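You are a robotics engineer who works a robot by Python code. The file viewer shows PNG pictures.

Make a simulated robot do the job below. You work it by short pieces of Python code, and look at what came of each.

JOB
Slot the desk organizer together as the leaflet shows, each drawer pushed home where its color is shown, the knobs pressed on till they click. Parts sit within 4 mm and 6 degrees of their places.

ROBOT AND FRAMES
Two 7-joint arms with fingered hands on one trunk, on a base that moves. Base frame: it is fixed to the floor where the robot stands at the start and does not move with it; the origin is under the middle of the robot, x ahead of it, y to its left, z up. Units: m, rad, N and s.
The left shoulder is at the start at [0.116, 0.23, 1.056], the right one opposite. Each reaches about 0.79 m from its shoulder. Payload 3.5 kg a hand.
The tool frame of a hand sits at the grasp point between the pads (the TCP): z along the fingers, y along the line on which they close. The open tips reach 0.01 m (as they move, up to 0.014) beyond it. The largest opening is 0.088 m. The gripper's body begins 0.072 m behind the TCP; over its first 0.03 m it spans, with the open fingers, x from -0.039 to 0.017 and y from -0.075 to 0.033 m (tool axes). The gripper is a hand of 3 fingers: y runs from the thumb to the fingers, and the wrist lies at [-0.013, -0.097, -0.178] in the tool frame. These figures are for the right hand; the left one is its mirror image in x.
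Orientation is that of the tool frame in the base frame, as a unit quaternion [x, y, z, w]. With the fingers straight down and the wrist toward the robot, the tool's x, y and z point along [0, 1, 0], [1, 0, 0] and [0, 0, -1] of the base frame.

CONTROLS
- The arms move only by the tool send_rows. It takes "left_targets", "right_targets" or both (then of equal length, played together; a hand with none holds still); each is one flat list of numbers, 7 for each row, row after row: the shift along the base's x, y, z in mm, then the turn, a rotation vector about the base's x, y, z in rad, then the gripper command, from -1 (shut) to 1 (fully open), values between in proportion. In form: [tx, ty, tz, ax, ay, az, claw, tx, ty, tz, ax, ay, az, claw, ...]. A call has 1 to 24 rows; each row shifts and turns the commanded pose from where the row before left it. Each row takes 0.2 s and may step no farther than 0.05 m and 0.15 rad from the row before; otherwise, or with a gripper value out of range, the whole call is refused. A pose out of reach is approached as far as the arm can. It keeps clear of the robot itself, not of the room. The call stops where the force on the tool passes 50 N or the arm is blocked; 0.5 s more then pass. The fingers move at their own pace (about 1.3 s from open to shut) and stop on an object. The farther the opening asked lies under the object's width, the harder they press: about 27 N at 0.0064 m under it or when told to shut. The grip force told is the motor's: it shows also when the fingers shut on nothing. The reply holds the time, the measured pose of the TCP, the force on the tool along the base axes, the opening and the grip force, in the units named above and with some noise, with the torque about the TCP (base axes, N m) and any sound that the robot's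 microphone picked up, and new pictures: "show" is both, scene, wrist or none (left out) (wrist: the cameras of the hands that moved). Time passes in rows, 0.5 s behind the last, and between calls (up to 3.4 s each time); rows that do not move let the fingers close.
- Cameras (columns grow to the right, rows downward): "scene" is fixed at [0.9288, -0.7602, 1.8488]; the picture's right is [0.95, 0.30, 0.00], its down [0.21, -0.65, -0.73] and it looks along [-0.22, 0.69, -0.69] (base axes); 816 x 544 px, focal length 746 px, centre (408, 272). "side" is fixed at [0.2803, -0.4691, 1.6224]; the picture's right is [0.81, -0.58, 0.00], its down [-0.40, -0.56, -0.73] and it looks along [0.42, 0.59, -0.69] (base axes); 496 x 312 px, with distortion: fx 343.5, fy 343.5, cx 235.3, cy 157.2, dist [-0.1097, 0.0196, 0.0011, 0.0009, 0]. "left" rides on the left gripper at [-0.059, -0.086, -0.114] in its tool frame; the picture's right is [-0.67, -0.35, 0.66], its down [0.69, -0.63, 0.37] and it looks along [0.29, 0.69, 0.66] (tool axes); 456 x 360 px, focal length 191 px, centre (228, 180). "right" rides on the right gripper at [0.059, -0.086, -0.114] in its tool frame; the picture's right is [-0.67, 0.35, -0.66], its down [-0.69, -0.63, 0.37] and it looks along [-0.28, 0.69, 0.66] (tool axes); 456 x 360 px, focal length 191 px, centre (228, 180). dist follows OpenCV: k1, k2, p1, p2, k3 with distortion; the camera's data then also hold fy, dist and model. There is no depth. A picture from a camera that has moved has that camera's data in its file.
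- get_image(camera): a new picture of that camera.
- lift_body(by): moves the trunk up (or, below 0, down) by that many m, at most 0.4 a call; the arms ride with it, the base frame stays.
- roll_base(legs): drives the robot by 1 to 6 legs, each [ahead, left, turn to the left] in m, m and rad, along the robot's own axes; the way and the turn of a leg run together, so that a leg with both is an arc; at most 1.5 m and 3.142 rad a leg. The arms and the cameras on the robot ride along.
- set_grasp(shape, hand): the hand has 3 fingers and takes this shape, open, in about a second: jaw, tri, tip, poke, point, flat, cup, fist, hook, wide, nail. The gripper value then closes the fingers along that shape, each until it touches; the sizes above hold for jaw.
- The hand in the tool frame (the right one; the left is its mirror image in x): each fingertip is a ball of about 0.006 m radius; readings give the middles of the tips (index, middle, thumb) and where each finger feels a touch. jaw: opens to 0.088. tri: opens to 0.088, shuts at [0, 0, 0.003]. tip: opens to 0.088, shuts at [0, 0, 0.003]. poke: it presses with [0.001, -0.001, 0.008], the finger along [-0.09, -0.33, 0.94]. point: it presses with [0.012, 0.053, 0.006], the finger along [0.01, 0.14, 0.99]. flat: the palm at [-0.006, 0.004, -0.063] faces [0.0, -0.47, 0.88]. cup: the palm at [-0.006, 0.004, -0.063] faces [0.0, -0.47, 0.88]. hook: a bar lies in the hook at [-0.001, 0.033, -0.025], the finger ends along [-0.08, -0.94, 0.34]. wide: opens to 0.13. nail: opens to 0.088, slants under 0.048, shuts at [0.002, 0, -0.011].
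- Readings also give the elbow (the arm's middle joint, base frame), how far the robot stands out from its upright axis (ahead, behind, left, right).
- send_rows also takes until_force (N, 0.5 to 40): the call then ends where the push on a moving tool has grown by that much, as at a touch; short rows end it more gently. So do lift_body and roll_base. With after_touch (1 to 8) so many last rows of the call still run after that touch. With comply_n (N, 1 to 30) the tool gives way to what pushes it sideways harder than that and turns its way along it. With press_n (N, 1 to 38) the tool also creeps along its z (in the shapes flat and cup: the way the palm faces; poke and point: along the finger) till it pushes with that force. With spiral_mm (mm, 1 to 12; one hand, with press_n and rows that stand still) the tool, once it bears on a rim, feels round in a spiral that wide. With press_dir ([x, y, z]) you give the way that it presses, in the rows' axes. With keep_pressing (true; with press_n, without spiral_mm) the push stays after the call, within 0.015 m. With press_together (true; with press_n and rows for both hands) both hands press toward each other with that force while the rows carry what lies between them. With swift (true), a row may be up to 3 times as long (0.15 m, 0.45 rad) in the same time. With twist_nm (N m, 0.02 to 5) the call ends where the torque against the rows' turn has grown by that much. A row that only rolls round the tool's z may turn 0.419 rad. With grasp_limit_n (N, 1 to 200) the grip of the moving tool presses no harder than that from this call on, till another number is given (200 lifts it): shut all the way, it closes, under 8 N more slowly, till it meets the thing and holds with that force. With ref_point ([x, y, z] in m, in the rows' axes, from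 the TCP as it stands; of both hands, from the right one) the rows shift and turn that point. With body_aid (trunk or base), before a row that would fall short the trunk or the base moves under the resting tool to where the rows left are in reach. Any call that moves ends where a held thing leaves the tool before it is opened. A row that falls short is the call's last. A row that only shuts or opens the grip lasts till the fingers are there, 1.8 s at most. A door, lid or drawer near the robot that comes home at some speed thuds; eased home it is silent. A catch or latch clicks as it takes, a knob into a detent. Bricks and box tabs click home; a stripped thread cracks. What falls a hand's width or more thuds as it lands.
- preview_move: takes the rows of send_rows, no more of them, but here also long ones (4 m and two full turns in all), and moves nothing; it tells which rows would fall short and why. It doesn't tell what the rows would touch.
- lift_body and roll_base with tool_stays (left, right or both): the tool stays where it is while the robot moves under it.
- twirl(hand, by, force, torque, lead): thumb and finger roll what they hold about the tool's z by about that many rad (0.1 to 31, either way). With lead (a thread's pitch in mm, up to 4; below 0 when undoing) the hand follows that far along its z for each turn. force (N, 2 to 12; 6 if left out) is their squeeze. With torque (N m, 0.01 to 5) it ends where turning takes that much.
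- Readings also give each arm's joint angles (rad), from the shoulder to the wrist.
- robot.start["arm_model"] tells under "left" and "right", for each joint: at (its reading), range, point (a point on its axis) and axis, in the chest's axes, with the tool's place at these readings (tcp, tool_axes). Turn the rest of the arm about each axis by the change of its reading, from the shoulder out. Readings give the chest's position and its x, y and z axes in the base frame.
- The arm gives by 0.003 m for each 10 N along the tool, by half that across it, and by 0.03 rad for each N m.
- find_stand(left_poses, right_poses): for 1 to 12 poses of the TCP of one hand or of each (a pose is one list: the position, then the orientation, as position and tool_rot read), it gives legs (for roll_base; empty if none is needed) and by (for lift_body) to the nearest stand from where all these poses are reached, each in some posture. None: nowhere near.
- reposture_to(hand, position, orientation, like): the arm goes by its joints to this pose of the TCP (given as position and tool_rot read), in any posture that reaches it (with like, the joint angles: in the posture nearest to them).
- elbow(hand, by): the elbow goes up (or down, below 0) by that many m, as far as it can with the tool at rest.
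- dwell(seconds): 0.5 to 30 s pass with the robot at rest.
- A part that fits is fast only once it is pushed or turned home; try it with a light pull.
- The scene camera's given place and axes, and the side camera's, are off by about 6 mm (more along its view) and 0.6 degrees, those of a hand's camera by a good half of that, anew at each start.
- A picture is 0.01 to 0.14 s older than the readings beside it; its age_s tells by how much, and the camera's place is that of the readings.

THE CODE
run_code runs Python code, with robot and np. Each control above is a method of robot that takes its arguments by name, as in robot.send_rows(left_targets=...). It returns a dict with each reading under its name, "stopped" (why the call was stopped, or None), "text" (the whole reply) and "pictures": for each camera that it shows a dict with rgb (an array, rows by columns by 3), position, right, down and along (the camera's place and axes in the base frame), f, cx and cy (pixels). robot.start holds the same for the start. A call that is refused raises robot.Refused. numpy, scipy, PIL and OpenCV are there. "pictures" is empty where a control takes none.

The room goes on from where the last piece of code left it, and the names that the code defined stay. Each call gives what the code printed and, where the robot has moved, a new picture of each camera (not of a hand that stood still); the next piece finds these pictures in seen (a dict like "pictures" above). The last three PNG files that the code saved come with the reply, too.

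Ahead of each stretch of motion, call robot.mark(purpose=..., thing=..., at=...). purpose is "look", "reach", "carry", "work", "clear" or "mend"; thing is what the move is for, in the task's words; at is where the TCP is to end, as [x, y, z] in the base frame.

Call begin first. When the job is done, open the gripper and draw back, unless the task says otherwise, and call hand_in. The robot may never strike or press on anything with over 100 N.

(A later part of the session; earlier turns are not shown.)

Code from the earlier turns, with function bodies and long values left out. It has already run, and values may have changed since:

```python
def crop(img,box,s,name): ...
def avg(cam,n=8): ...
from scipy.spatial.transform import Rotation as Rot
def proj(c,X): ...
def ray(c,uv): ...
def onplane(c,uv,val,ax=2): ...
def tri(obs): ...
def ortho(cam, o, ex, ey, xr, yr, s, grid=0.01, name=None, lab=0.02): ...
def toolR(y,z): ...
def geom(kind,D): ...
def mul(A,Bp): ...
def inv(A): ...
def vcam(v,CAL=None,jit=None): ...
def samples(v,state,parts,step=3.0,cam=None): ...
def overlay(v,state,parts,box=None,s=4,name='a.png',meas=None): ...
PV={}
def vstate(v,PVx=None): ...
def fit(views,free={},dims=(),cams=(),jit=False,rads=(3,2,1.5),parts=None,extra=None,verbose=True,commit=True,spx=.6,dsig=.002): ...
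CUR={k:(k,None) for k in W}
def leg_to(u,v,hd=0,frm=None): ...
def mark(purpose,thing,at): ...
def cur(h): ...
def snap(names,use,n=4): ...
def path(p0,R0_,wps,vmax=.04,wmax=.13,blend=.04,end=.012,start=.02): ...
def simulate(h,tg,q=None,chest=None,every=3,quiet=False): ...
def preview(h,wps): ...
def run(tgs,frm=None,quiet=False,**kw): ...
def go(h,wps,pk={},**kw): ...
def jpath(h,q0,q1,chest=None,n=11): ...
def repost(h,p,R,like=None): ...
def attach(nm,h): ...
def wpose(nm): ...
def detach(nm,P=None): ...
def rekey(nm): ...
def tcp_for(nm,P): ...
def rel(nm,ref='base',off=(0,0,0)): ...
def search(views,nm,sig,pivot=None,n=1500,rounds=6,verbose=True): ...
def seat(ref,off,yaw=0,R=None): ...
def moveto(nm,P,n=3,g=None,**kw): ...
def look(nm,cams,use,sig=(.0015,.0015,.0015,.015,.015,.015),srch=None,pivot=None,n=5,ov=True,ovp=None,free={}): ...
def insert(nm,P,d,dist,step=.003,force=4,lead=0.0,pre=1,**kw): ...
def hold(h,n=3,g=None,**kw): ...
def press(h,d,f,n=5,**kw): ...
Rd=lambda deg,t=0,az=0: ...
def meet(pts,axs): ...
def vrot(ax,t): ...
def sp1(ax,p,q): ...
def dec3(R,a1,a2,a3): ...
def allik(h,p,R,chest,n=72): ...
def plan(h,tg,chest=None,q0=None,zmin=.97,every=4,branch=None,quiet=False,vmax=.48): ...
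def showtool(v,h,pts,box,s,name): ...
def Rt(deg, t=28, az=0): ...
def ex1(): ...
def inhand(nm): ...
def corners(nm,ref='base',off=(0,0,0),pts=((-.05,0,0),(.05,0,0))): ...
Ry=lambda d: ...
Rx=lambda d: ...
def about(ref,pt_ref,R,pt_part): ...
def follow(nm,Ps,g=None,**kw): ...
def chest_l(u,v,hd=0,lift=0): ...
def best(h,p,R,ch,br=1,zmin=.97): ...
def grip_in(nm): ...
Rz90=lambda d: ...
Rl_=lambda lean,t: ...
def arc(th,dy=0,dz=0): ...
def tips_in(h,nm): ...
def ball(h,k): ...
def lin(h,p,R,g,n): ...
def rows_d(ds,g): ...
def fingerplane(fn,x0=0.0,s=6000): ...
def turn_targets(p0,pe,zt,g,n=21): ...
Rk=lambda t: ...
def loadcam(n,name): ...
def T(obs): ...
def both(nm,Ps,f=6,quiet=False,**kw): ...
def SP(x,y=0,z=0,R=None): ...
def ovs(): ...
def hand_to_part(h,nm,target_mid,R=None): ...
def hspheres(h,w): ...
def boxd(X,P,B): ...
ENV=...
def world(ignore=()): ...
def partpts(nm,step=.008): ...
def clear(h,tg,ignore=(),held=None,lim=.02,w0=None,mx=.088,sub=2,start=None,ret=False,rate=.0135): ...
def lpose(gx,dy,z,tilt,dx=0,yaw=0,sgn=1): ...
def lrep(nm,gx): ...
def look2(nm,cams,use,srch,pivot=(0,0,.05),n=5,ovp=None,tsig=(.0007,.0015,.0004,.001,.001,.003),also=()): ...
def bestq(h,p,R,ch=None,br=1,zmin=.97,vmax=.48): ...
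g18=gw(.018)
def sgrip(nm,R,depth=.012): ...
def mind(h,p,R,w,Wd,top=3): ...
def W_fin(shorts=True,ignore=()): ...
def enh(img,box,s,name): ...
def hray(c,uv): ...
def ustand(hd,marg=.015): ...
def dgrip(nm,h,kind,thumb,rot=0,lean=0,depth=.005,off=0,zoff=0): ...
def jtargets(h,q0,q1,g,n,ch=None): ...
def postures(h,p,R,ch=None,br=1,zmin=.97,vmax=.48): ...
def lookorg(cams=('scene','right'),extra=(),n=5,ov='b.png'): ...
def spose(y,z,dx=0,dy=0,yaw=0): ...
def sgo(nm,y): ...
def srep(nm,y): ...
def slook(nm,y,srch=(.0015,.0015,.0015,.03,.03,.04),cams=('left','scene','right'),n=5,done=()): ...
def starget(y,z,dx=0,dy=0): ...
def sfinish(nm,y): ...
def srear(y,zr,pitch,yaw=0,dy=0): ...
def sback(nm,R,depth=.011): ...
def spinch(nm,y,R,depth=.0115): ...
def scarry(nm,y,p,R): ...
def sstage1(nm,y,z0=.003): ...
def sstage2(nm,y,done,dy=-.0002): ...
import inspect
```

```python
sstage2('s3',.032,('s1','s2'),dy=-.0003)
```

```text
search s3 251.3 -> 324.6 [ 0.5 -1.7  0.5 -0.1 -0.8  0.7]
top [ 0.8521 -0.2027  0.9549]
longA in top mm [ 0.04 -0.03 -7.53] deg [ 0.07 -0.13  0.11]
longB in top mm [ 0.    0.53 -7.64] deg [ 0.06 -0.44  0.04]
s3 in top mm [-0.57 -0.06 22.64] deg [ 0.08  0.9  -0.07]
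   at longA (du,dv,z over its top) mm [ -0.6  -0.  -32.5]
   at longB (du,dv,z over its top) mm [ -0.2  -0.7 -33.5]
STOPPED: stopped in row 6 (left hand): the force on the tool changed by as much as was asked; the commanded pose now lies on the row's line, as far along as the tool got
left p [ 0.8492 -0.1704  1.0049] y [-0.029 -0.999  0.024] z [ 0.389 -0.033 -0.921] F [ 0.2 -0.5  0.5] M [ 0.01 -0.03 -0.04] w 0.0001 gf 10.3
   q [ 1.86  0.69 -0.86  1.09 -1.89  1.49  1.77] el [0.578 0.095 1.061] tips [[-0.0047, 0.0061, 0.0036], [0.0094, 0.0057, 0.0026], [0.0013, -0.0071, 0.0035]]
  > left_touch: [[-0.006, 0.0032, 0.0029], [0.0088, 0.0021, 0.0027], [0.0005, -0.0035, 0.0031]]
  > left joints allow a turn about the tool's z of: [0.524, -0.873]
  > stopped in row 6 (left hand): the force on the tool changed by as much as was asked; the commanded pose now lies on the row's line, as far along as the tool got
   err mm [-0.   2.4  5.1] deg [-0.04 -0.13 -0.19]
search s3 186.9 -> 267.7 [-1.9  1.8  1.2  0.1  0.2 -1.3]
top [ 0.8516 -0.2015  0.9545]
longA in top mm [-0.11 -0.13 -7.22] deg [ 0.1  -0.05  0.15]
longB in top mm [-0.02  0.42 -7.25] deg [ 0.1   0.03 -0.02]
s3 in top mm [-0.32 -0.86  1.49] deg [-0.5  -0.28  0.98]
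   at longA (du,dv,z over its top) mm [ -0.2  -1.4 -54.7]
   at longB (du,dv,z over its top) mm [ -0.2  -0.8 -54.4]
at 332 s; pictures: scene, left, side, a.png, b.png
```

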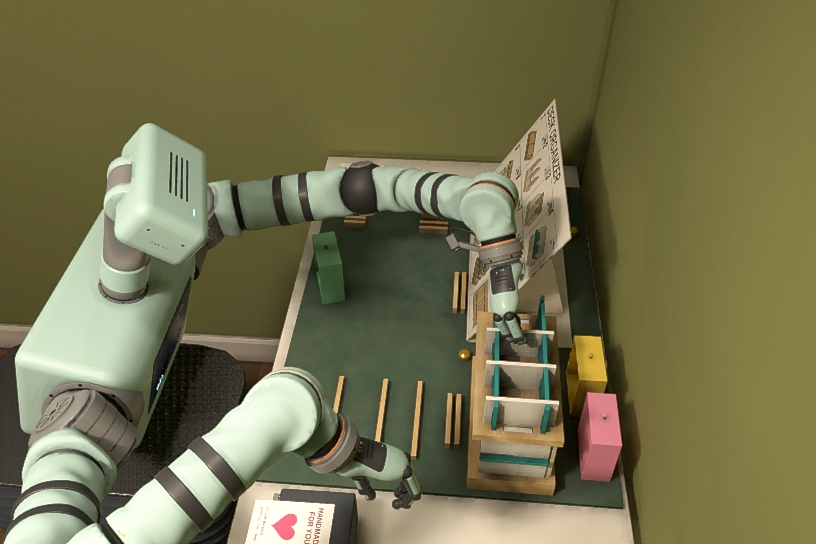

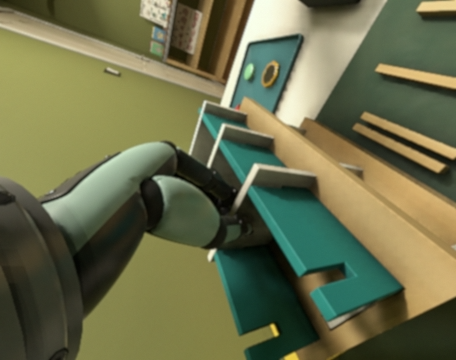

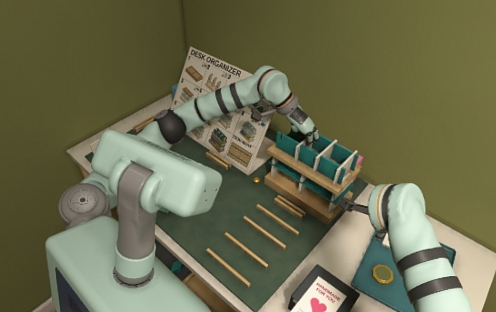

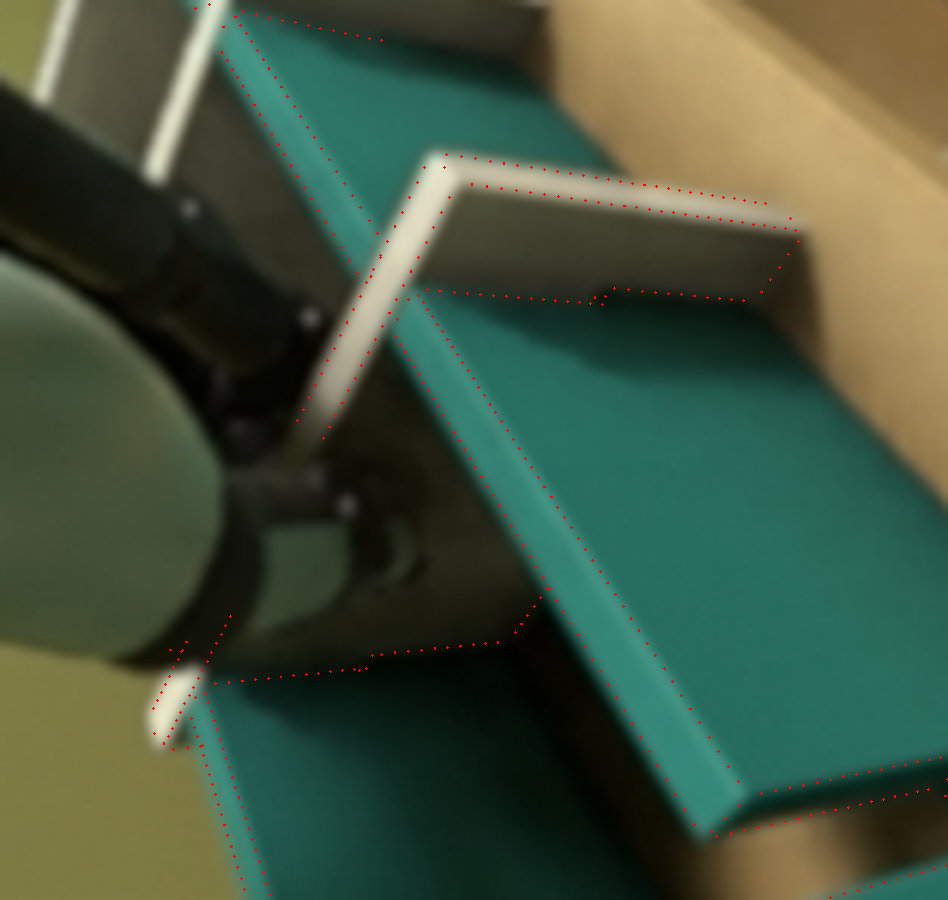

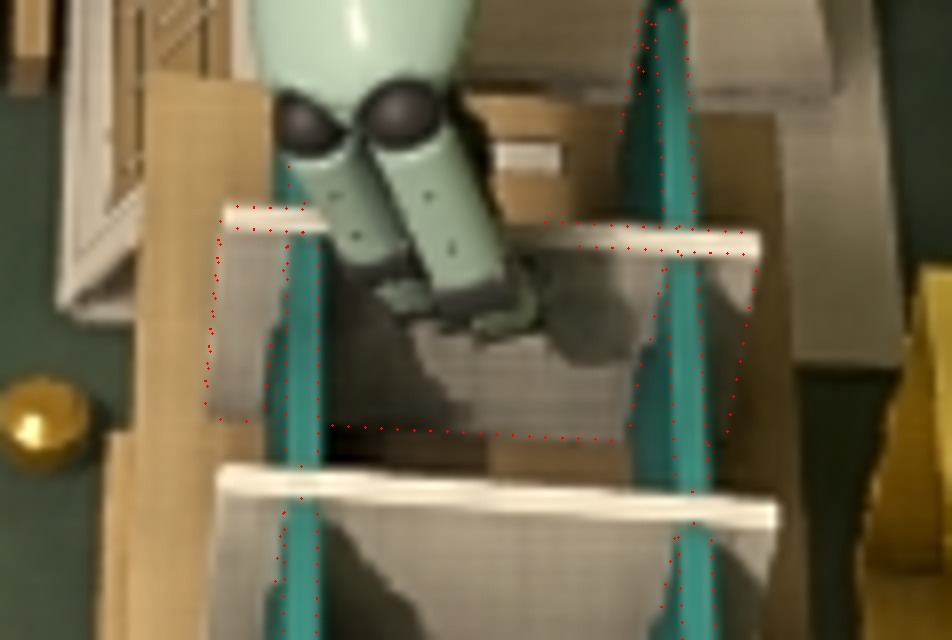

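```python
detach('s3')
print(wpose('s4')[0].round(4), Rot.from_matrix(wpose('s4')[1]).as_euler('xyz',degrees=True).round(1))
print(ENV.keys())
Wf=world(('s4',))
for pit in (-20,-25,-30):
  for ln in (0,4,6,9,12):
    R=Rx(ln)@Ry(pit)@Rd(-90)
    pS=sgrip('s4',R,.0115)
    a=mind('left',pS,R,.018,Wf,2)
    Pin=mul(inv((pS,R)),wpose('s4'))
    ph,Rh=mul(starget(.096,-.056),inv(Pin)); ph2,Rh2=mul(starget(.096,.005),inv(Pin))
    b=mind('left',ph,Rh,.018,Wf,4); c=mind('left',ph2,Rh2,.002,Wf,2)
    print(pit,ln,a,'|',b,'|',c)
```

```text
[0.5282 0.4382 0.8107] [ 0.3 -0.  -0. ]
dict_keys(['table', 'bwall', 'lwall', 'bbox', 'holdB', 'holdA', 'rails', 'riser', 'lfoot', 'lstrut', 'bwall2'])
-20 0 [(np.float64(-18.5), 'lwall', 'wrist'), (np.float64(34.7), 'table', 'idx')] | [(np.float64(11.2), 'longA', 'idx'), (np.float64(18.2), 'longB', 'mid'), (np.float64(23.8), 's3', 'idx'), (np.float64(35.0), 'top', 'idx')] | [(np.float64(46.9), 'longA', 'idx'), (np.float64(50.3), 'longB', 'mid')]
-20 4 [(np.float64(-6.1), 'lwall', 'wrist'), (np.float64(33.6), 'table', 'idx')] | [(np.float64(10.2), 'longA', 'idx'), (np.float64(18.2), 'longB', 'mid'), (np.float64(20.9), 's3', 'idx'), (np.float64(33.9), 'top', 'idx')] | [(np.float64(46.5), 'longA', 'idx'), (np.float64(49.8), 'longB', 'mid')]
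-20 6 [(np.float64(0.3), 'lwall', 'wrist'), (np.float64(33.1), 'table', 'idx')] | [(np.float64(9.6), 'longA', 'idx'), (np.float64(18.2), 'longB', 'mid'), (np.float64(19.5), 's3', 'idx'), (np.float64(33.4), 'top', 'idx')] | [(np.float64(46.3), 'longA', 'idx'), (np.float64(49.5), 'longB', 'mid')]
-20 9 [(np.float64(10.0), 'lwall', 'wrist'), (np.float64(32.3), 'table', 'idx')] | [(np.float64(8.6), 'longA', 'idx'), (np.float64(17.4), 's3', 'idx'), (np.float64(18.2), 'longB', 'mid'), (np.float64(32.6), 'top', 'idx')] | [(np.float64(45.9), 'longA', 'idx'), (np.float64(49.2), 'longB', 'mid')]
-20 12 [(np.float64(19.8), 'lwall', 'wrist'), (np.float64(31.5), 'table', 'idx')] | [(np.float64(7.6), 'longA', 'idx'), (np.float64(15.5), 's3', 'idx'), (np.float64(18.2), 'longB', 'mid'), (np.float64(31.8), 'top', 'idx')] | [(np.float64(45.6), 'longA', 'idx'), (np.float64(48.8), 'longB', 'mid')]
-25 0 [(np.float64(-18.5), 'lwall', 'wrist'), (np.float64(34.2), 'table', 'idx')] | [(np.float64(8.9), 'longA', 'idx'), (np.float64(18.4), 'longB', 'mid'), (np.float64(22.9), 's3', 'idx'), (np.float64(34.5), 'top', 'idx')] | [(np.float64(46.6), 'longA', 'idx'), (np.float64(51.0), 'longB', 'mid')]
-25 4 [(np.float64(-6.4), 'lwall', 'wrist'), (np.float64(33.1), 'table', 'idx')] | [(np.float64(7.5), 'longA', 'idx'), (np.float64(18.4), 'longB', 'mid'), (np.float64(20.2), 's3', 'idx'), (np.float64(33.4), 'top', 'idx')] | [(np.float64(46.2), 'longA', 'idx'), (np.float64(50.5), 'longB', 'mid')]
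-25 6 [(np.float64(-0.3), 'lwall', 'wrist'), (np.float64(32.6), 'table', 'idx')] | [(np.float64(6.9), 'longA', 'idx'), (np.float64(18.4), 'longB', 'mid'), (np.float64(18.9), 's3', 'idx'), (np.float64(32.9), 'top', 'idx')] | [(np.float64(46.0), 'longA', 'idx'), (np.float64(50.2), 'longB', 'mid')]
-25 9 [(np.float64(9.2), 'lwall', 'wrist'), (np.float64(31.8), 'table', 'idx')] | [(np.float64(5.7), 'longA', 'idx'), (np.float64(17.0), 's3', 'idx'), (np.float64(18.4), 'longB', 'mid'), (np.float64(32.1), 'top', 'idx')] | [(np.float64(45.6), 'longA', 'idx'), (np.float64(49.9), 'longB', 'mid')]
-25 12 [(np.float64(18.8), 'lwall', 'wrist'), (np.float64(31.0), 'table', 'idx')] | [(np.float64(4.5), 'longA', 'idx'), (np.float64(15.3), 's3', 'idx'), (np.float64(18.4), 'longB', 'mid'), (np.float64(31.3), 'top', 'idx')] | [(np.float64(45.3), 'longA', 'idx'), (np.float64(49.5), 'longB', 'mid')]
-30 0 [(np.float64(-18.5), 'lwall', 'wrist'), (np.float64(33.8), 'table', 'idx')] | [(np.float64(6.3), 'longA', 'idx'), (np.float64(18.7), 'longB', 'mid'), (np.float64(22.0), 's3', 'idx'), (np.float64(34.0), 'top', 'idx')] | [(np.float64(46.4), 'longA', 'idx'), (np.float64(51.7), 'longB', 'mid')]
-30 4 [(np.float64(-6.9), 'lwall', 'wrist'), (np.float64(32.7), 'table', 'idx')] | [(np.float64(4.8), 'longA', 'idx'), (np.float64(18.7), 'longB', 'mid'), (np.float64(19.5), 's3', 'idx'), (np.float64(33.0), 'top', 'idx')] | [(np.float64(45.9), 'longA', 'idx'), (np.float64(51.2), 'longB', 'mid')]
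-30 6 [(np.float64(-0.9), 'lwall', 'wrist'), (np.float64(32.1), 'table', 'idx')] | [(np.float64(4.1), 'longA', 'idx'), (np.float64(18.3), 's3', 'idx'), (np.float64(18.7), 'longB', 'mid'), (np.float64(32.4), 'top', 'idx')] | [(np.float64(45.7), 'longA', 'idx'), (np.float64(50.9), 'longB', 'mid')]
-30 9 [(np.float64(8.2), 'lwall', 'wrist'), (np.float64(31.4), 'table', 'idx')] | [(np.float64(2.7), 'longA', 'idx'), (np.float64(16.7), 's3', 'idx'), (np.float64(18.7), 'longB', 'mid'), (np.float64(31.6), 'top', 'idx')] | [(np.float64(45.4), 'longA', 'idx'), (np.float64(50.6), 'longB', 'mid')]
-30 12 [(np.float64(17.5), 'lwall', 'wrist'), (np.float64(30.6), 'table', 'idx')] | [(np.float64(1.5), 'longA', 'idx'), (np.float64(15.2), 's3', 'idx'), (np.float64(18.7), 'longB', 'mid'), (np.float64(30.9), 'top', 'idx')] | [(np.float64(45.1), 'longA', 'idx'), (np.float64(50.2), 'longB', 'mid')]
at 332 s; pictures: none, as the robot has not moved
```

```python
RS4=Rx(9)@Ry(-20)@Rd(-90)
tg,pS=sback('s4',RS4,.0115)
clear('left',tg,ignore=())
print(len(tg))
simulate('left',tg,every=3)
```

```text
left clear: s3 -0.4(thumb@0), s4 5.0(thumb@25), lwall 10.0(wrist@21), longA 11.4(idx@1), longB 19.1(mid@0)
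26
0 ok [ 0.849 -0.17   1.005] q [ 1.86  0.68 -0.86  1.06 -1.89  1.49  1.75] el [0.58 0.09 1.06] wr [ 0.79 -0.07  1.17]
3 ok [ 0.844 -0.163  1.034] q [ 1.91  0.7  -0.86  1.04 -1.88  1.55  1.73] el [0.58 0.1  1.08] wr [ 0.79 -0.06  1.2 ]
6 ok [ 0.771 -0.066  1.053] q [ 1.76  1.07 -0.74  1.5  -1.79  1.62  1.82] el [0.54 0.2  1.07] wr [0.72 0.04 1.22]
9 ok [0.716 0.047 1.031] q [ 1.54  1.41 -0.63  1.71 -1.66  1.68  1.68] el [0.46 0.28 1.07] wr [0.66 0.14 1.21]
12 ok [0.664 0.162 1.002] q [ 1.23  1.79 -0.54  1.76 -1.41  1.63  1.39] el [0.36 0.32 1.1 ] wr [0.61 0.23 1.19]
15 ok [0.611 0.274 0.968] q [ 0.99  2.17 -0.79  1.68 -0.94  1.47  0.84] el [0.28 0.3  1.16] wr [0.56 0.34 1.15]
18 ok [0.558 0.386 0.932] q [ 0.97  2.21 -1.11  1.41 -0.85  1.63  0.33] el [0.27 0.3  1.16] wr [0.51 0.46 1.12]
21 ok [0.526 0.437 0.888] q [ 0.94  2.15 -1.29  1.26 -0.78  1.66  0.08] el [0.28 0.31 1.15] wr [0.48 0.51 1.07]
24 ok [0.526 0.437 0.858] q [ 0.93  2.12 -1.35  1.28 -0.72  1.58  0.07] el [0.28 0.32 1.14] wr [0.48 0.51 1.04]
25 ok [0.526 0.437 0.856] q [ 0.93  2.11 -1.35  1.28 -0.72  1.57  0.07] el [0.28 0.32 1.14] wr [0.48 0.51 1.04]
at 332 s; pictures: none, as the robot has not moved
```

```python
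RS4=Rx(10)@Ry(-20)@Rd(-90)
tg,pS=sback('s4',RS4,.0115)
mark('clear','short divider',tg[4][0]); m=run({'left':tg[:5]},quiet=True)
mark('reach','short divider',pS); m=run({'left':tg[5:-2]})
rekey('s4'); Vs=snap(['left','scene'],['s4'],4)
search(Vs,'s4',(.002,.002,.0005,.01,.005,.02))
fit(Vs,{CUR['s4'][0]:(.002,.002,.0008,.02,.005,.02)},rads=(2.5,1.5),jit=True)
print(wpose('s4')[0].round(4), Rot.from_matrix(wpose('s4')[1]).as_euler('xyz',degrees=True).round(1))
overlay(Vs[0],vstate(Vs[0]),['s4'],name='a.png')
```

```text
left p [0.5277 0.4351 0.8656] y [-0.003 -0.986 -0.169] z [ 0.335  0.158 -0.929] F [ 0.   0.  -0.1] M [0.01 0.02 0.  ] w 0.0166 gf 0.0
   q [ 1.01  2.14 -1.37  1.31 -0.77  1.58  0.12] el [0.275 0.318 1.142] tips [[-0.005, 0.0145, 0.0027], [0.0085, 0.0147, 0.0033], [0.0002, -0.0148, 0.0026]]
  > left joints allow a turn about the tool's z of: [3.491, -1.92]
   err mm [ 1.4 -1.9  1.3] deg [-0.3   0.42 -0.11]
search s4 208.3 -> 230.4 [ 0.6  1.  -0.1  0.1  0.1  0.7]
views: [('left', 91, 0.2), ('scene', 14, 0.27)]
s4#272 [0.5288 0.4389 0.8106] rv [0.6 0.1 0. ] moved [-0.  -0.3 -0.   0.3  0.  -0.7] sd [0.5 0.5 0.5 0.3 0.2 0.3]
[0.5288 0.4389 0.8106] [0.6 0.1 0. ]
at 339 s; pictures: scene, left, side, a.png
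```

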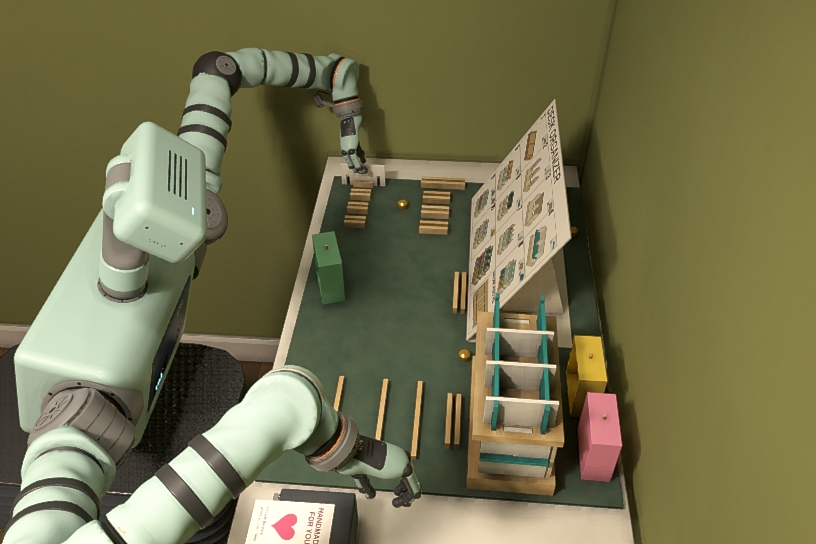

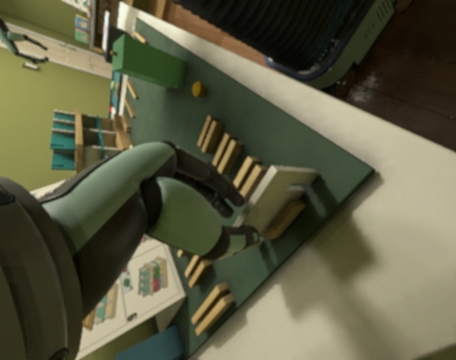

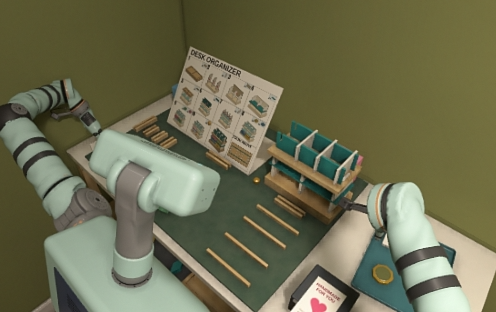

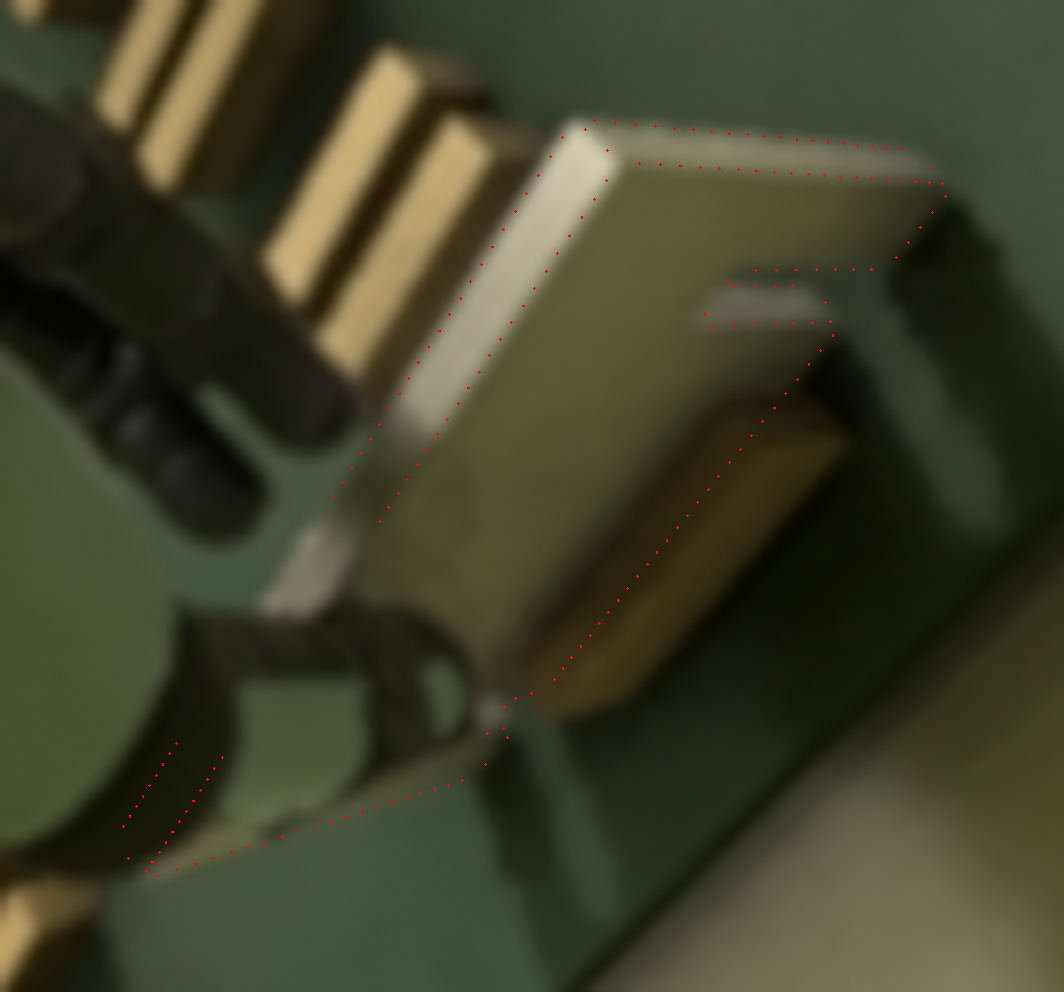

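```python
pS=sgrip('s4',RS4,.0115)
m=run({'left':[(pS+[0,0,.003],RS4,g18),(pS,RS4,g18)]},quiet=True)
ok=spinch('s4',.096,RS4)
print(ok)
if ok:
    sgo('s4',.096)
    Vs=slook('s4',.096,done=('s1','s2','s3'),cams=('left','scene'),srch=(.002,.004,.002,.1,.06,.06))
```

```text
w 0.0 gf 9.6 [[-0.0045, 0.0034, 0.0051], [0.0082, 0.0029, 0.0035], [0.0003, -0.0031, 0.0026]] [-0.3 -0.3 -0.1]
True
{'table*': np.float64(2.2), 'lwall': np.float64(14.7), 'longA*': np.float64(5.1), 'longB*': np.float64(5.1)}
left p [ 0.8509 -0.1088  1.0626] y [ 0.003 -0.985 -0.17 ] z [ 0.349  0.16  -0.923] F [0.1 1.  0. ] M [0.   0.02 0.01] w 0.0009 gf 9.9
   q [ 2.05  0.69 -0.92  0.84 -2.05  1.85  1.51] el [0.572 0.083 1.119] tips [[-0.005, 0.0077, 0.0028], [0.0089, 0.0073, 0.0042], [-0.0007, -0.0061, 0.0028]]
  > left_touch: [[-0.0051, 0.0034, 0.0032], [0.0091, 0.0034, 0.003], [-0.0004, -0.0026, 0.0029]]
  > left joints allow a turn about the tool's z of: [0.175, -1.047]
   err mm [-0.2 -1.8  0.6] deg [-0.03 -0.28  0.48]
[[-0.0051, 0.0034, 0.0032], [0.0091, 0.0034, 0.003], [-0.0004, -0.0026, 0.0029]]
search s4 246.2 -> 369.2 [ 0.7  1.6 -0.   9.5 -2.1 -0.8]
top [ 0.8517 -0.2029  0.9551]
longA in top mm [ 0.06 -0.23 -7.42] deg [ 0.08 -0.19  0.18]
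longB in top mm [ 0.08  0.59 -7.52] deg [ 0.09 -0.07 -0.06]
s4 in top mm [-1.32  4.34 61.4 ] deg [8.65 1.18 4.93]
   at longA (du,dv,z over its top) mm [-0.8  1.6  6. ]
   at longB (du,dv,z over its top) mm [-1.4  6.9  5. ]
at 346 s; pictures: scene, left, side, a.png, b.png
```

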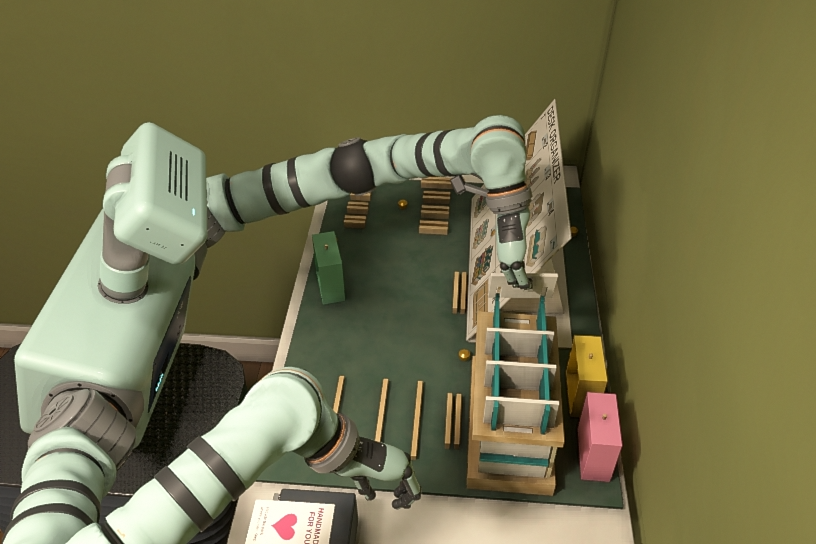

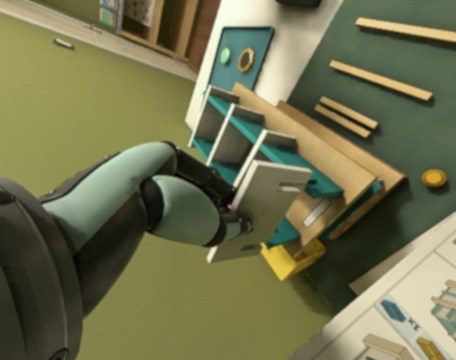

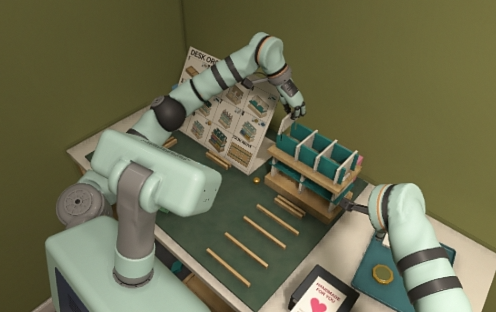

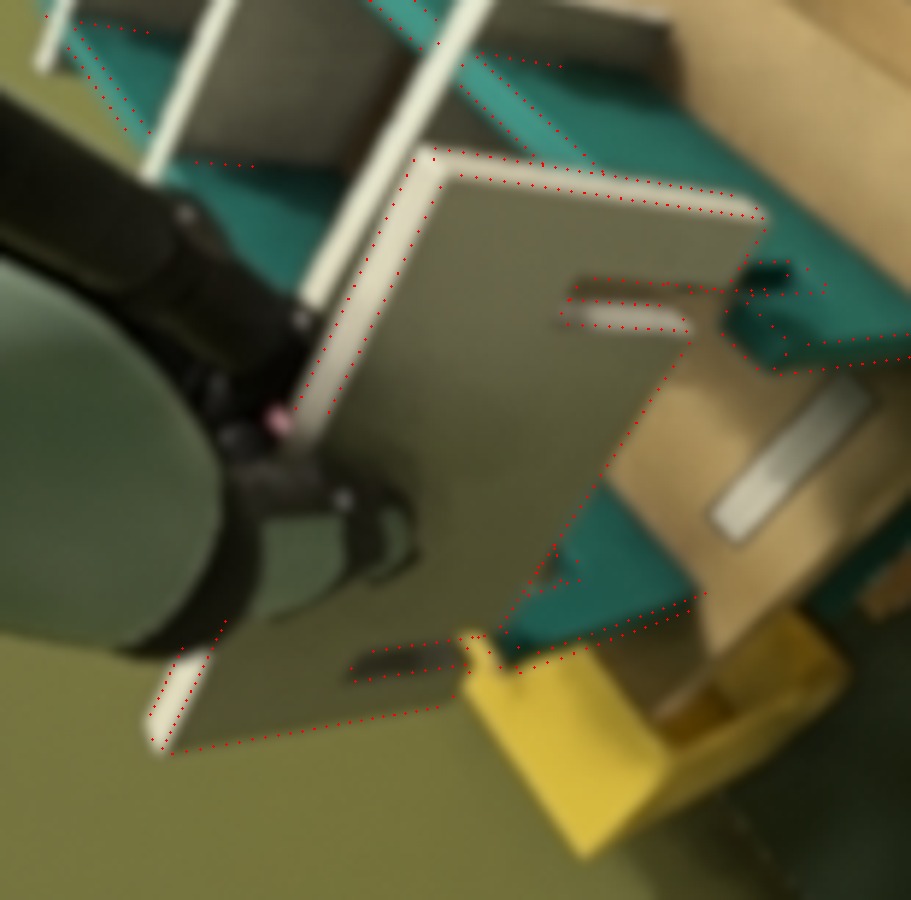

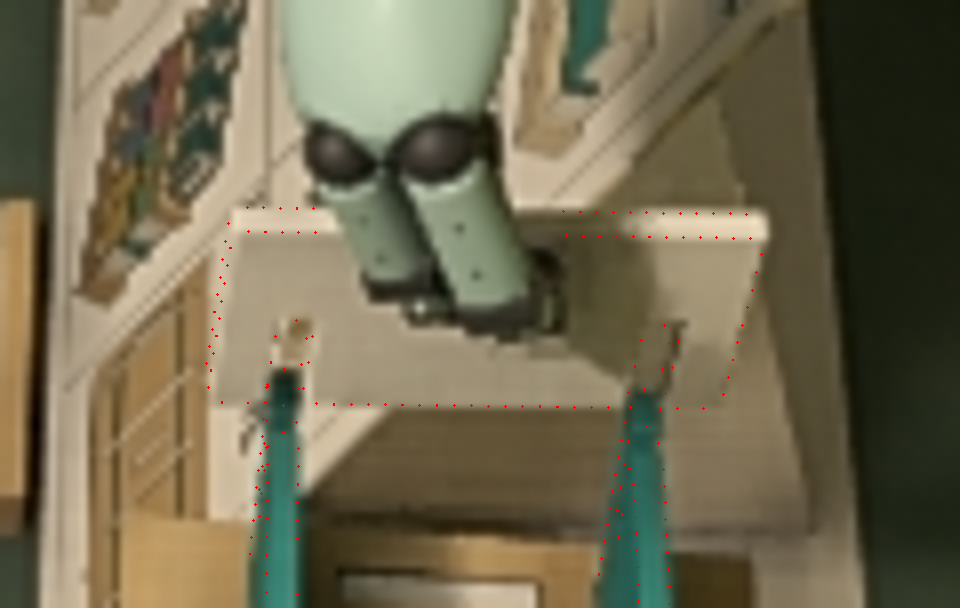

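```python
P1=starget(.096,.0035,dx=-.0002)
p1,R1=tcp_for('s4',P1); print(mind('left',p1,R1,.002,world(('s4',)),3))
p2,R2=tcp_for('s4',starget(.096,-.056)); print(mind('left',p2,R2,.018,world(('s4',)),4))
m=moveto('s4',P1,n=3)
Vs=slook('s4',.096,done=('s1','s2','s3'),cams=('left','scene'),srch=(.001,.0015,.001,.02,.02,.03))
```

```text
[(np.float64(45.6), 'longA', 'idx'), (np.float64(49.9), 'longB', 'mid'), (np.float64(65.2), 's3', 'idx')]
[(np.float64(8.7), 'longA', 'idx'), (np.float64(19.2), 'longB', 'mid'), (np.float64(25.5), 's3', 'idx'), (np.float64(34.8), 'top', 'idx')]
left p [ 0.8493 -0.1053  1.0594] y [-0.068 -0.998 -0.019] z [ 0.368 -0.008 -0.93 ] F [-0.6  0.1 -0.2] M [0.   0.   0.01] w 0.0009 gf 9.7
   q [ 1.94  0.75 -0.79  0.92 -1.95  1.78  1.49] el [0.574 0.109 1.093] tips [[-0.005, 0.0077, 0.0028], [0.0089, 0.0073, 0.0042], [-0.0007, -0.0061, 0.0028]]
  > left_touch: [[-0.0049, 0.004, 0.0036], [0.0091, 0.0027, 0.004], [-0.0004, -0.002, 0.0034]]
  > left joints allow a turn about the tool's z of: [0.349, -1.222]
   err mm [-1.4  0.5 -1.6] deg [-0.05  0.28  0.12]
search s4 334.7 -> 411.0 [-0.7 -1.8  0.2  0.  -0.1 -0.3]
top [ 0.8516 -0.203   0.955 ]
longA in top mm [-0.01 -0.04 -7.61] deg [0.09 0.1  0.19]
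longB in top mm [-0.1   0.76 -7.89] deg [ 0.08  0.26 -0.04]
s4 in top mm [-2.04  2.99 57.87] deg [0.34 0.59 0.5 ]
   at longA (du,dv,z over its top) mm [-1.9  2.8  2.5]
   at longB (du,dv,z over its top) mm [-2.2  2.6  2. ]
at 348 s; pictures: scene, left, side, a.png, b.png
```

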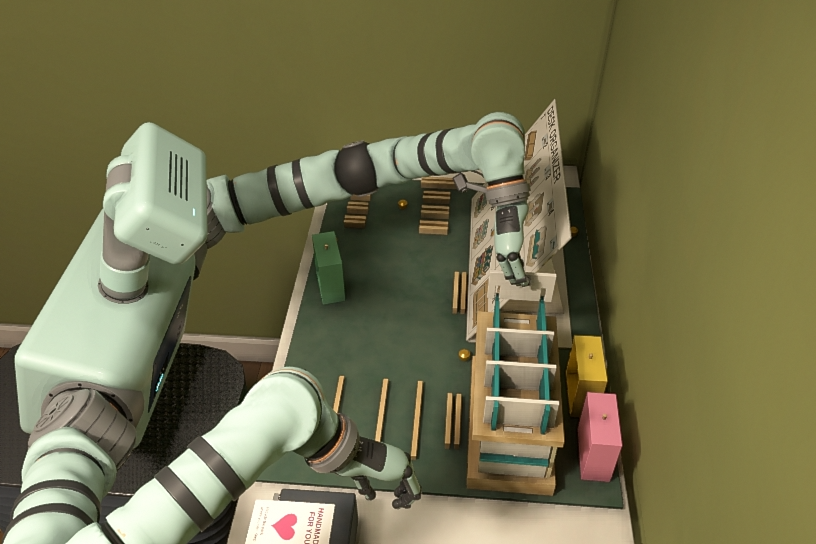

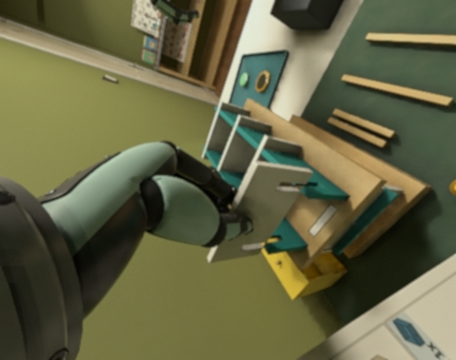

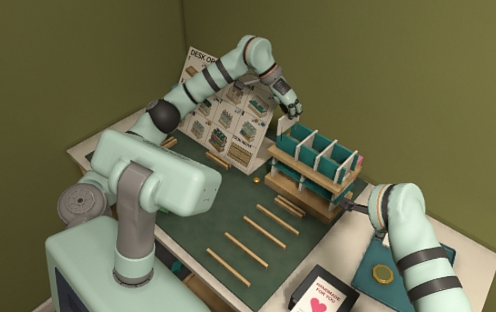

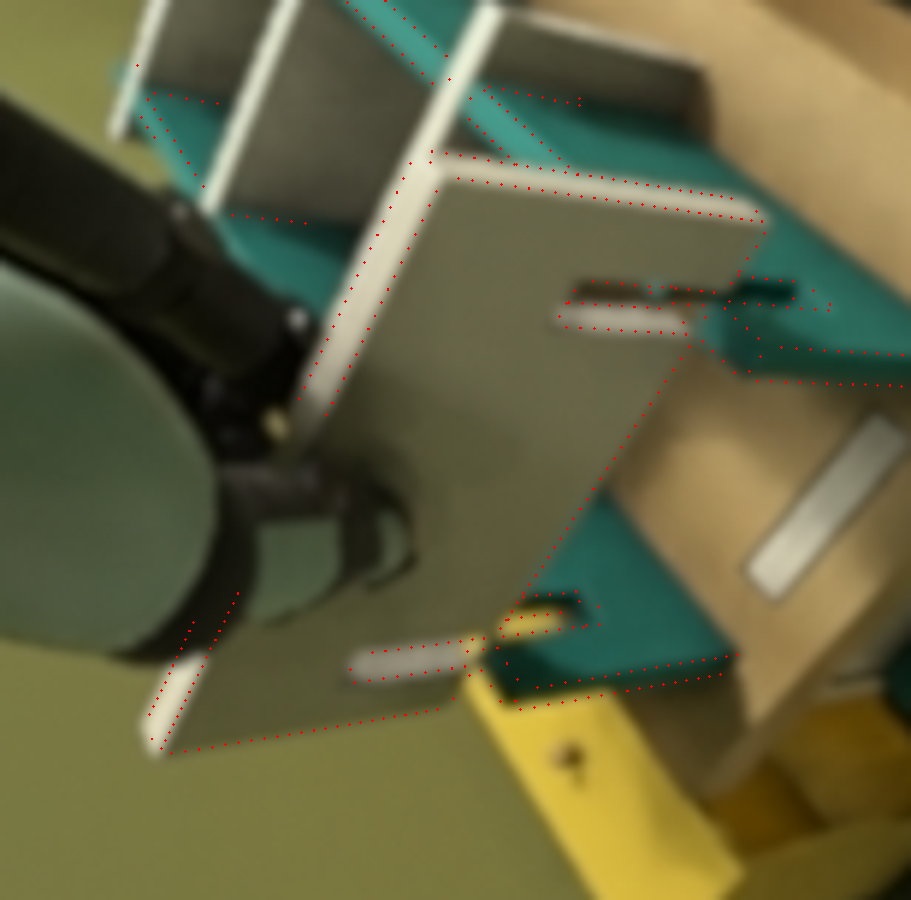

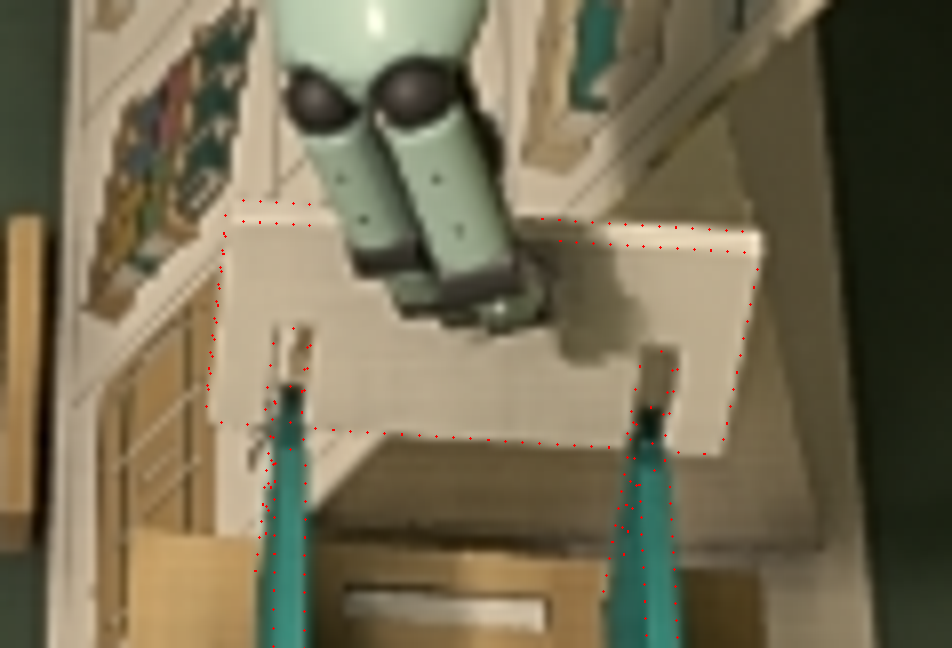

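```python
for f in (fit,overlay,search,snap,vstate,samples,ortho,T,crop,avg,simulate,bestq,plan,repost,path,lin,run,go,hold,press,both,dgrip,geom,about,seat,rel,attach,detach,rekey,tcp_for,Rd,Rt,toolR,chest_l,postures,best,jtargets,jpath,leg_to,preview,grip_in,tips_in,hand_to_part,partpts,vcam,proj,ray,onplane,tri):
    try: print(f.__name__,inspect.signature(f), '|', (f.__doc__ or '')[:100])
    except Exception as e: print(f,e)
print(Vs[0].keys())
import copy
sv={k:PV[CUR[k][0]] for k in ('top','longA','longB','s4','s1','s2','s3')}
for vi in (0,1):
    for k,P in sv.items(): PV[CUR[k][0]]=P
    fit([Vs[vi]],{CUR['s4'][0]:(.0007,.0007,.0007,.01,.01,.01),CUR['longA'][0]:(.001,.002,.0007,.002,.002,.002),CUR['longB'][0]:(.001,.002,.0007,.002,.002,.002)},rads=(3.5,2.5,1.5),jit=False,verbose=True)
    srep('s4',.096)
    overlay(Vs[vi],vstate(Vs[vi]),['s4','longA','longB'],box=((230,150,370,280),(480,260,570,330))[vi],s=7 if vi==0 else 10,name=('a.png','b.png')[vi])
for k,P in sv.items(): PV[CUR[k][0]]=P
```

```text
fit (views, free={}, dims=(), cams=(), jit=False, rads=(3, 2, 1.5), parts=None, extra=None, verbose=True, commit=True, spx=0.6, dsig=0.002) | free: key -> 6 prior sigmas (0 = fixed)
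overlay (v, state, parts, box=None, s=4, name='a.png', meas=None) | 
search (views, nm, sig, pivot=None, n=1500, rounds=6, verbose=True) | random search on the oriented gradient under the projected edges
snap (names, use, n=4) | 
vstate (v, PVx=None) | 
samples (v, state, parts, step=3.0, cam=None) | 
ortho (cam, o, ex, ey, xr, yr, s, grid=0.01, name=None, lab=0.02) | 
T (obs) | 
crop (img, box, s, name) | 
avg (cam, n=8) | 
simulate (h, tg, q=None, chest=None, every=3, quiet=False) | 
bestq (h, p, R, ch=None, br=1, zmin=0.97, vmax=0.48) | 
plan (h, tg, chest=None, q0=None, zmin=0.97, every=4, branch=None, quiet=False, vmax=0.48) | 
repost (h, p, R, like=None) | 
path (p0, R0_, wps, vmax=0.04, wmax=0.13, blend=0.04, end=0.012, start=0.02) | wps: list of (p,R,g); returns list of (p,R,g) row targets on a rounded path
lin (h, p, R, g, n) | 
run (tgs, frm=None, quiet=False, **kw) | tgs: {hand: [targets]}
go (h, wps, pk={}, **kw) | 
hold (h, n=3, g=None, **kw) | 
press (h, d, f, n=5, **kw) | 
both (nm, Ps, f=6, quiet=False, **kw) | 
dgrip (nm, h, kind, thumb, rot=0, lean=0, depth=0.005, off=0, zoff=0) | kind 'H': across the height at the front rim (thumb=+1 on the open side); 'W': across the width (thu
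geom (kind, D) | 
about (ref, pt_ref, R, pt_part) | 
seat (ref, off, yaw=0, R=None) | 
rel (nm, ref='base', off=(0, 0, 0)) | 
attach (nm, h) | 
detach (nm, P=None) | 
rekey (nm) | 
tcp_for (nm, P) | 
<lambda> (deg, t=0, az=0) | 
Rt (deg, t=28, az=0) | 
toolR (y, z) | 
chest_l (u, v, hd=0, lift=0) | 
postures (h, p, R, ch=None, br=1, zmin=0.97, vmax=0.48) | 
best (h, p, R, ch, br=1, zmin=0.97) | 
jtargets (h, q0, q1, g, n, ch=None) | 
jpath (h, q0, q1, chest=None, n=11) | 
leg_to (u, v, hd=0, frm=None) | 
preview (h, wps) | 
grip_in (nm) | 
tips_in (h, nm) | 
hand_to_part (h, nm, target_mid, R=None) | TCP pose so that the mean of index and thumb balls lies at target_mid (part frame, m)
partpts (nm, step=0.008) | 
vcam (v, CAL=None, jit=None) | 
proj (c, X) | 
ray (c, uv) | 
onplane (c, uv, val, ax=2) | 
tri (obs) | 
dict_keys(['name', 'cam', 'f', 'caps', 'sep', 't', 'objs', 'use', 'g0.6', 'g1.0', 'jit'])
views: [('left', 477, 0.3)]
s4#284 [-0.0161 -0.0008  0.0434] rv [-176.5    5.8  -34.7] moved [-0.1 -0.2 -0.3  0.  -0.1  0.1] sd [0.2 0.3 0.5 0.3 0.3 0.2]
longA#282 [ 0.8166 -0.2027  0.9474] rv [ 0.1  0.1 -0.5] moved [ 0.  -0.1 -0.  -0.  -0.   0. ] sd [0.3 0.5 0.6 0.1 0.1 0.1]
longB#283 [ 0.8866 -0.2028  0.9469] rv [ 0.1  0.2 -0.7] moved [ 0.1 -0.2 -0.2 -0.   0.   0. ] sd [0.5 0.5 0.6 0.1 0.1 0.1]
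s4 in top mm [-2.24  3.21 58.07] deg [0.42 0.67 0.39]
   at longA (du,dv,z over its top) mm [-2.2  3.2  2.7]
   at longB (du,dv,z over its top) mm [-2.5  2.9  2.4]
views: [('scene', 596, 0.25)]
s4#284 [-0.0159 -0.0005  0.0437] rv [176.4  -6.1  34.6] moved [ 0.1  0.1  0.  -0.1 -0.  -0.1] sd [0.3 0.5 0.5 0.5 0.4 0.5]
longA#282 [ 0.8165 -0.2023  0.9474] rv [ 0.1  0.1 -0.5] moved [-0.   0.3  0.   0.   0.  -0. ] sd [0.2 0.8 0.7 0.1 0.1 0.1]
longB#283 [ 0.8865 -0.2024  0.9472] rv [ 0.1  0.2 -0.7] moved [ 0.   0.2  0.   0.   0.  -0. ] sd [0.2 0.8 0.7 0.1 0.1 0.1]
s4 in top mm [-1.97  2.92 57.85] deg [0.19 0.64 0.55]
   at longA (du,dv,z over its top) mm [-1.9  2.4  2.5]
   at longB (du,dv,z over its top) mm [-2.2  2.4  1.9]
at 348 s; pictures: a.png, b.png
```

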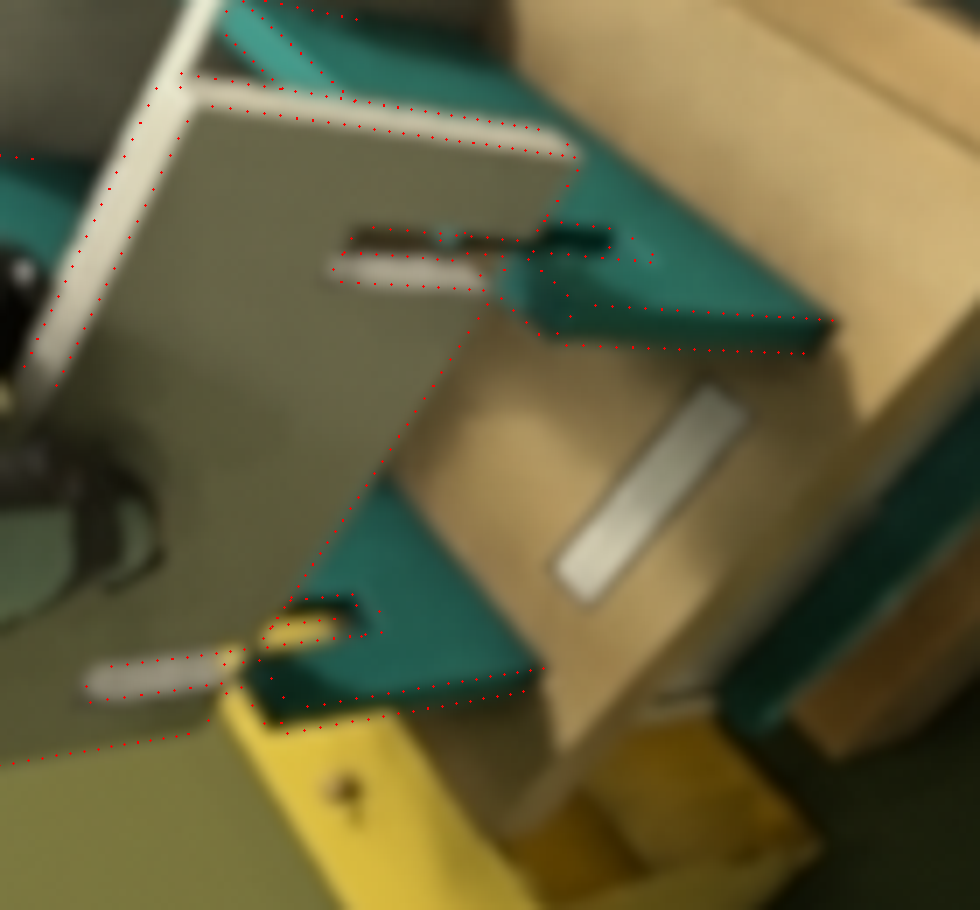

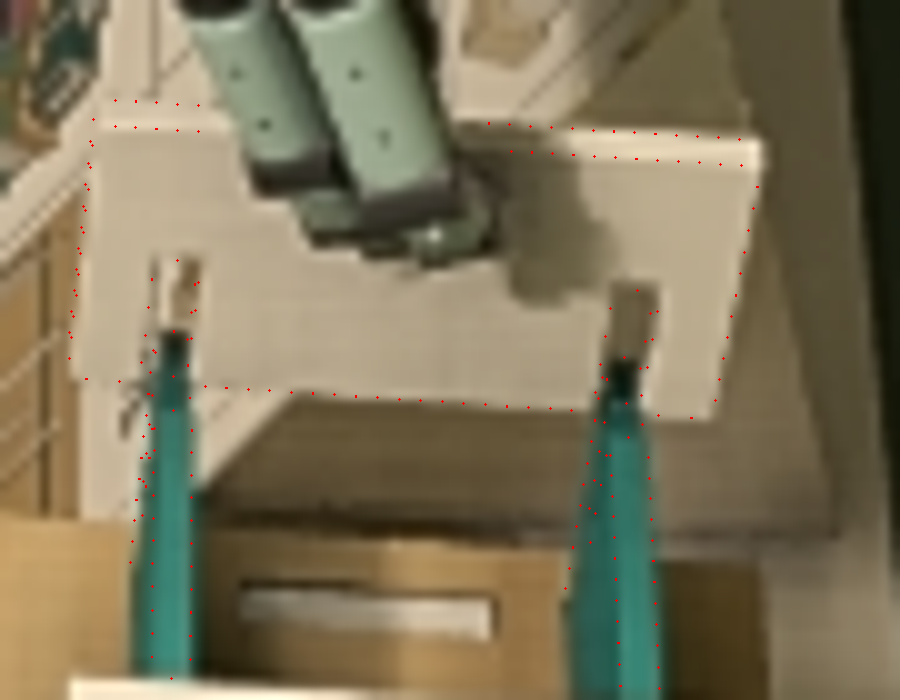

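```python
m=moveto('s4',starget(.096,.002,dx=0,dy=-.0002),n=2)
Vs=slook('s4',.096,done=('s1','s2','s3'),cams=('left','scene'),srch=(.001,.001,.001,.015,.015,.015))
```

```text
left p [ 0.8498 -0.1066  1.0599] y [-0.071 -0.997 -0.012] z [ 0.377 -0.015 -0.926] F [0.4 0.  0. ] M [0.01 0.02 0.  ] w 0.0009 gf 10.1
   q [ 1.94  0.74 -0.78  0.93 -1.95  1.77  1.5 ] el [0.574 0.108 1.094] tips [[-0.005, 0.0077, 0.0028], [0.0089, 0.0073, 0.0042], [-0.0007, -0.0061, 0.0028]]
  > left_touch: [[-0.0051, 0.0043, 0.0029], [0.0089, 0.0028, 0.0045], [0.0, -0.0023, 0.0031]]
  > left joints allow a turn about the tool's z of: [0.349, -1.047]
   err mm [-1.1  1.4  0.8] deg [-0.02  0.02 -0.34]
search s4 380.1 -> 421.7 [ 0.3  0.3  1.7  0.1  0.2 -0.1]
top [ 0.8518 -0.202   0.9543]
longA in top mm [ 0.06  0.2  -7.57] deg [ 0.08 -0.03  0.23]
longB in top mm [-0.02  0.97 -7.9 ] deg [ 0.07  0.15 -0.02]
s4 in top mm [-1.05  0.26 57.61] deg [0.43 0.17 0.52]
   at longA (du,dv,z over its top) mm [-0.8 -0.2  1.9]
   at longB (du,dv,z over its top) mm [-1.1 -0.4  2.1]
at 348 s; pictures: scene, side, a.png, b.png
```

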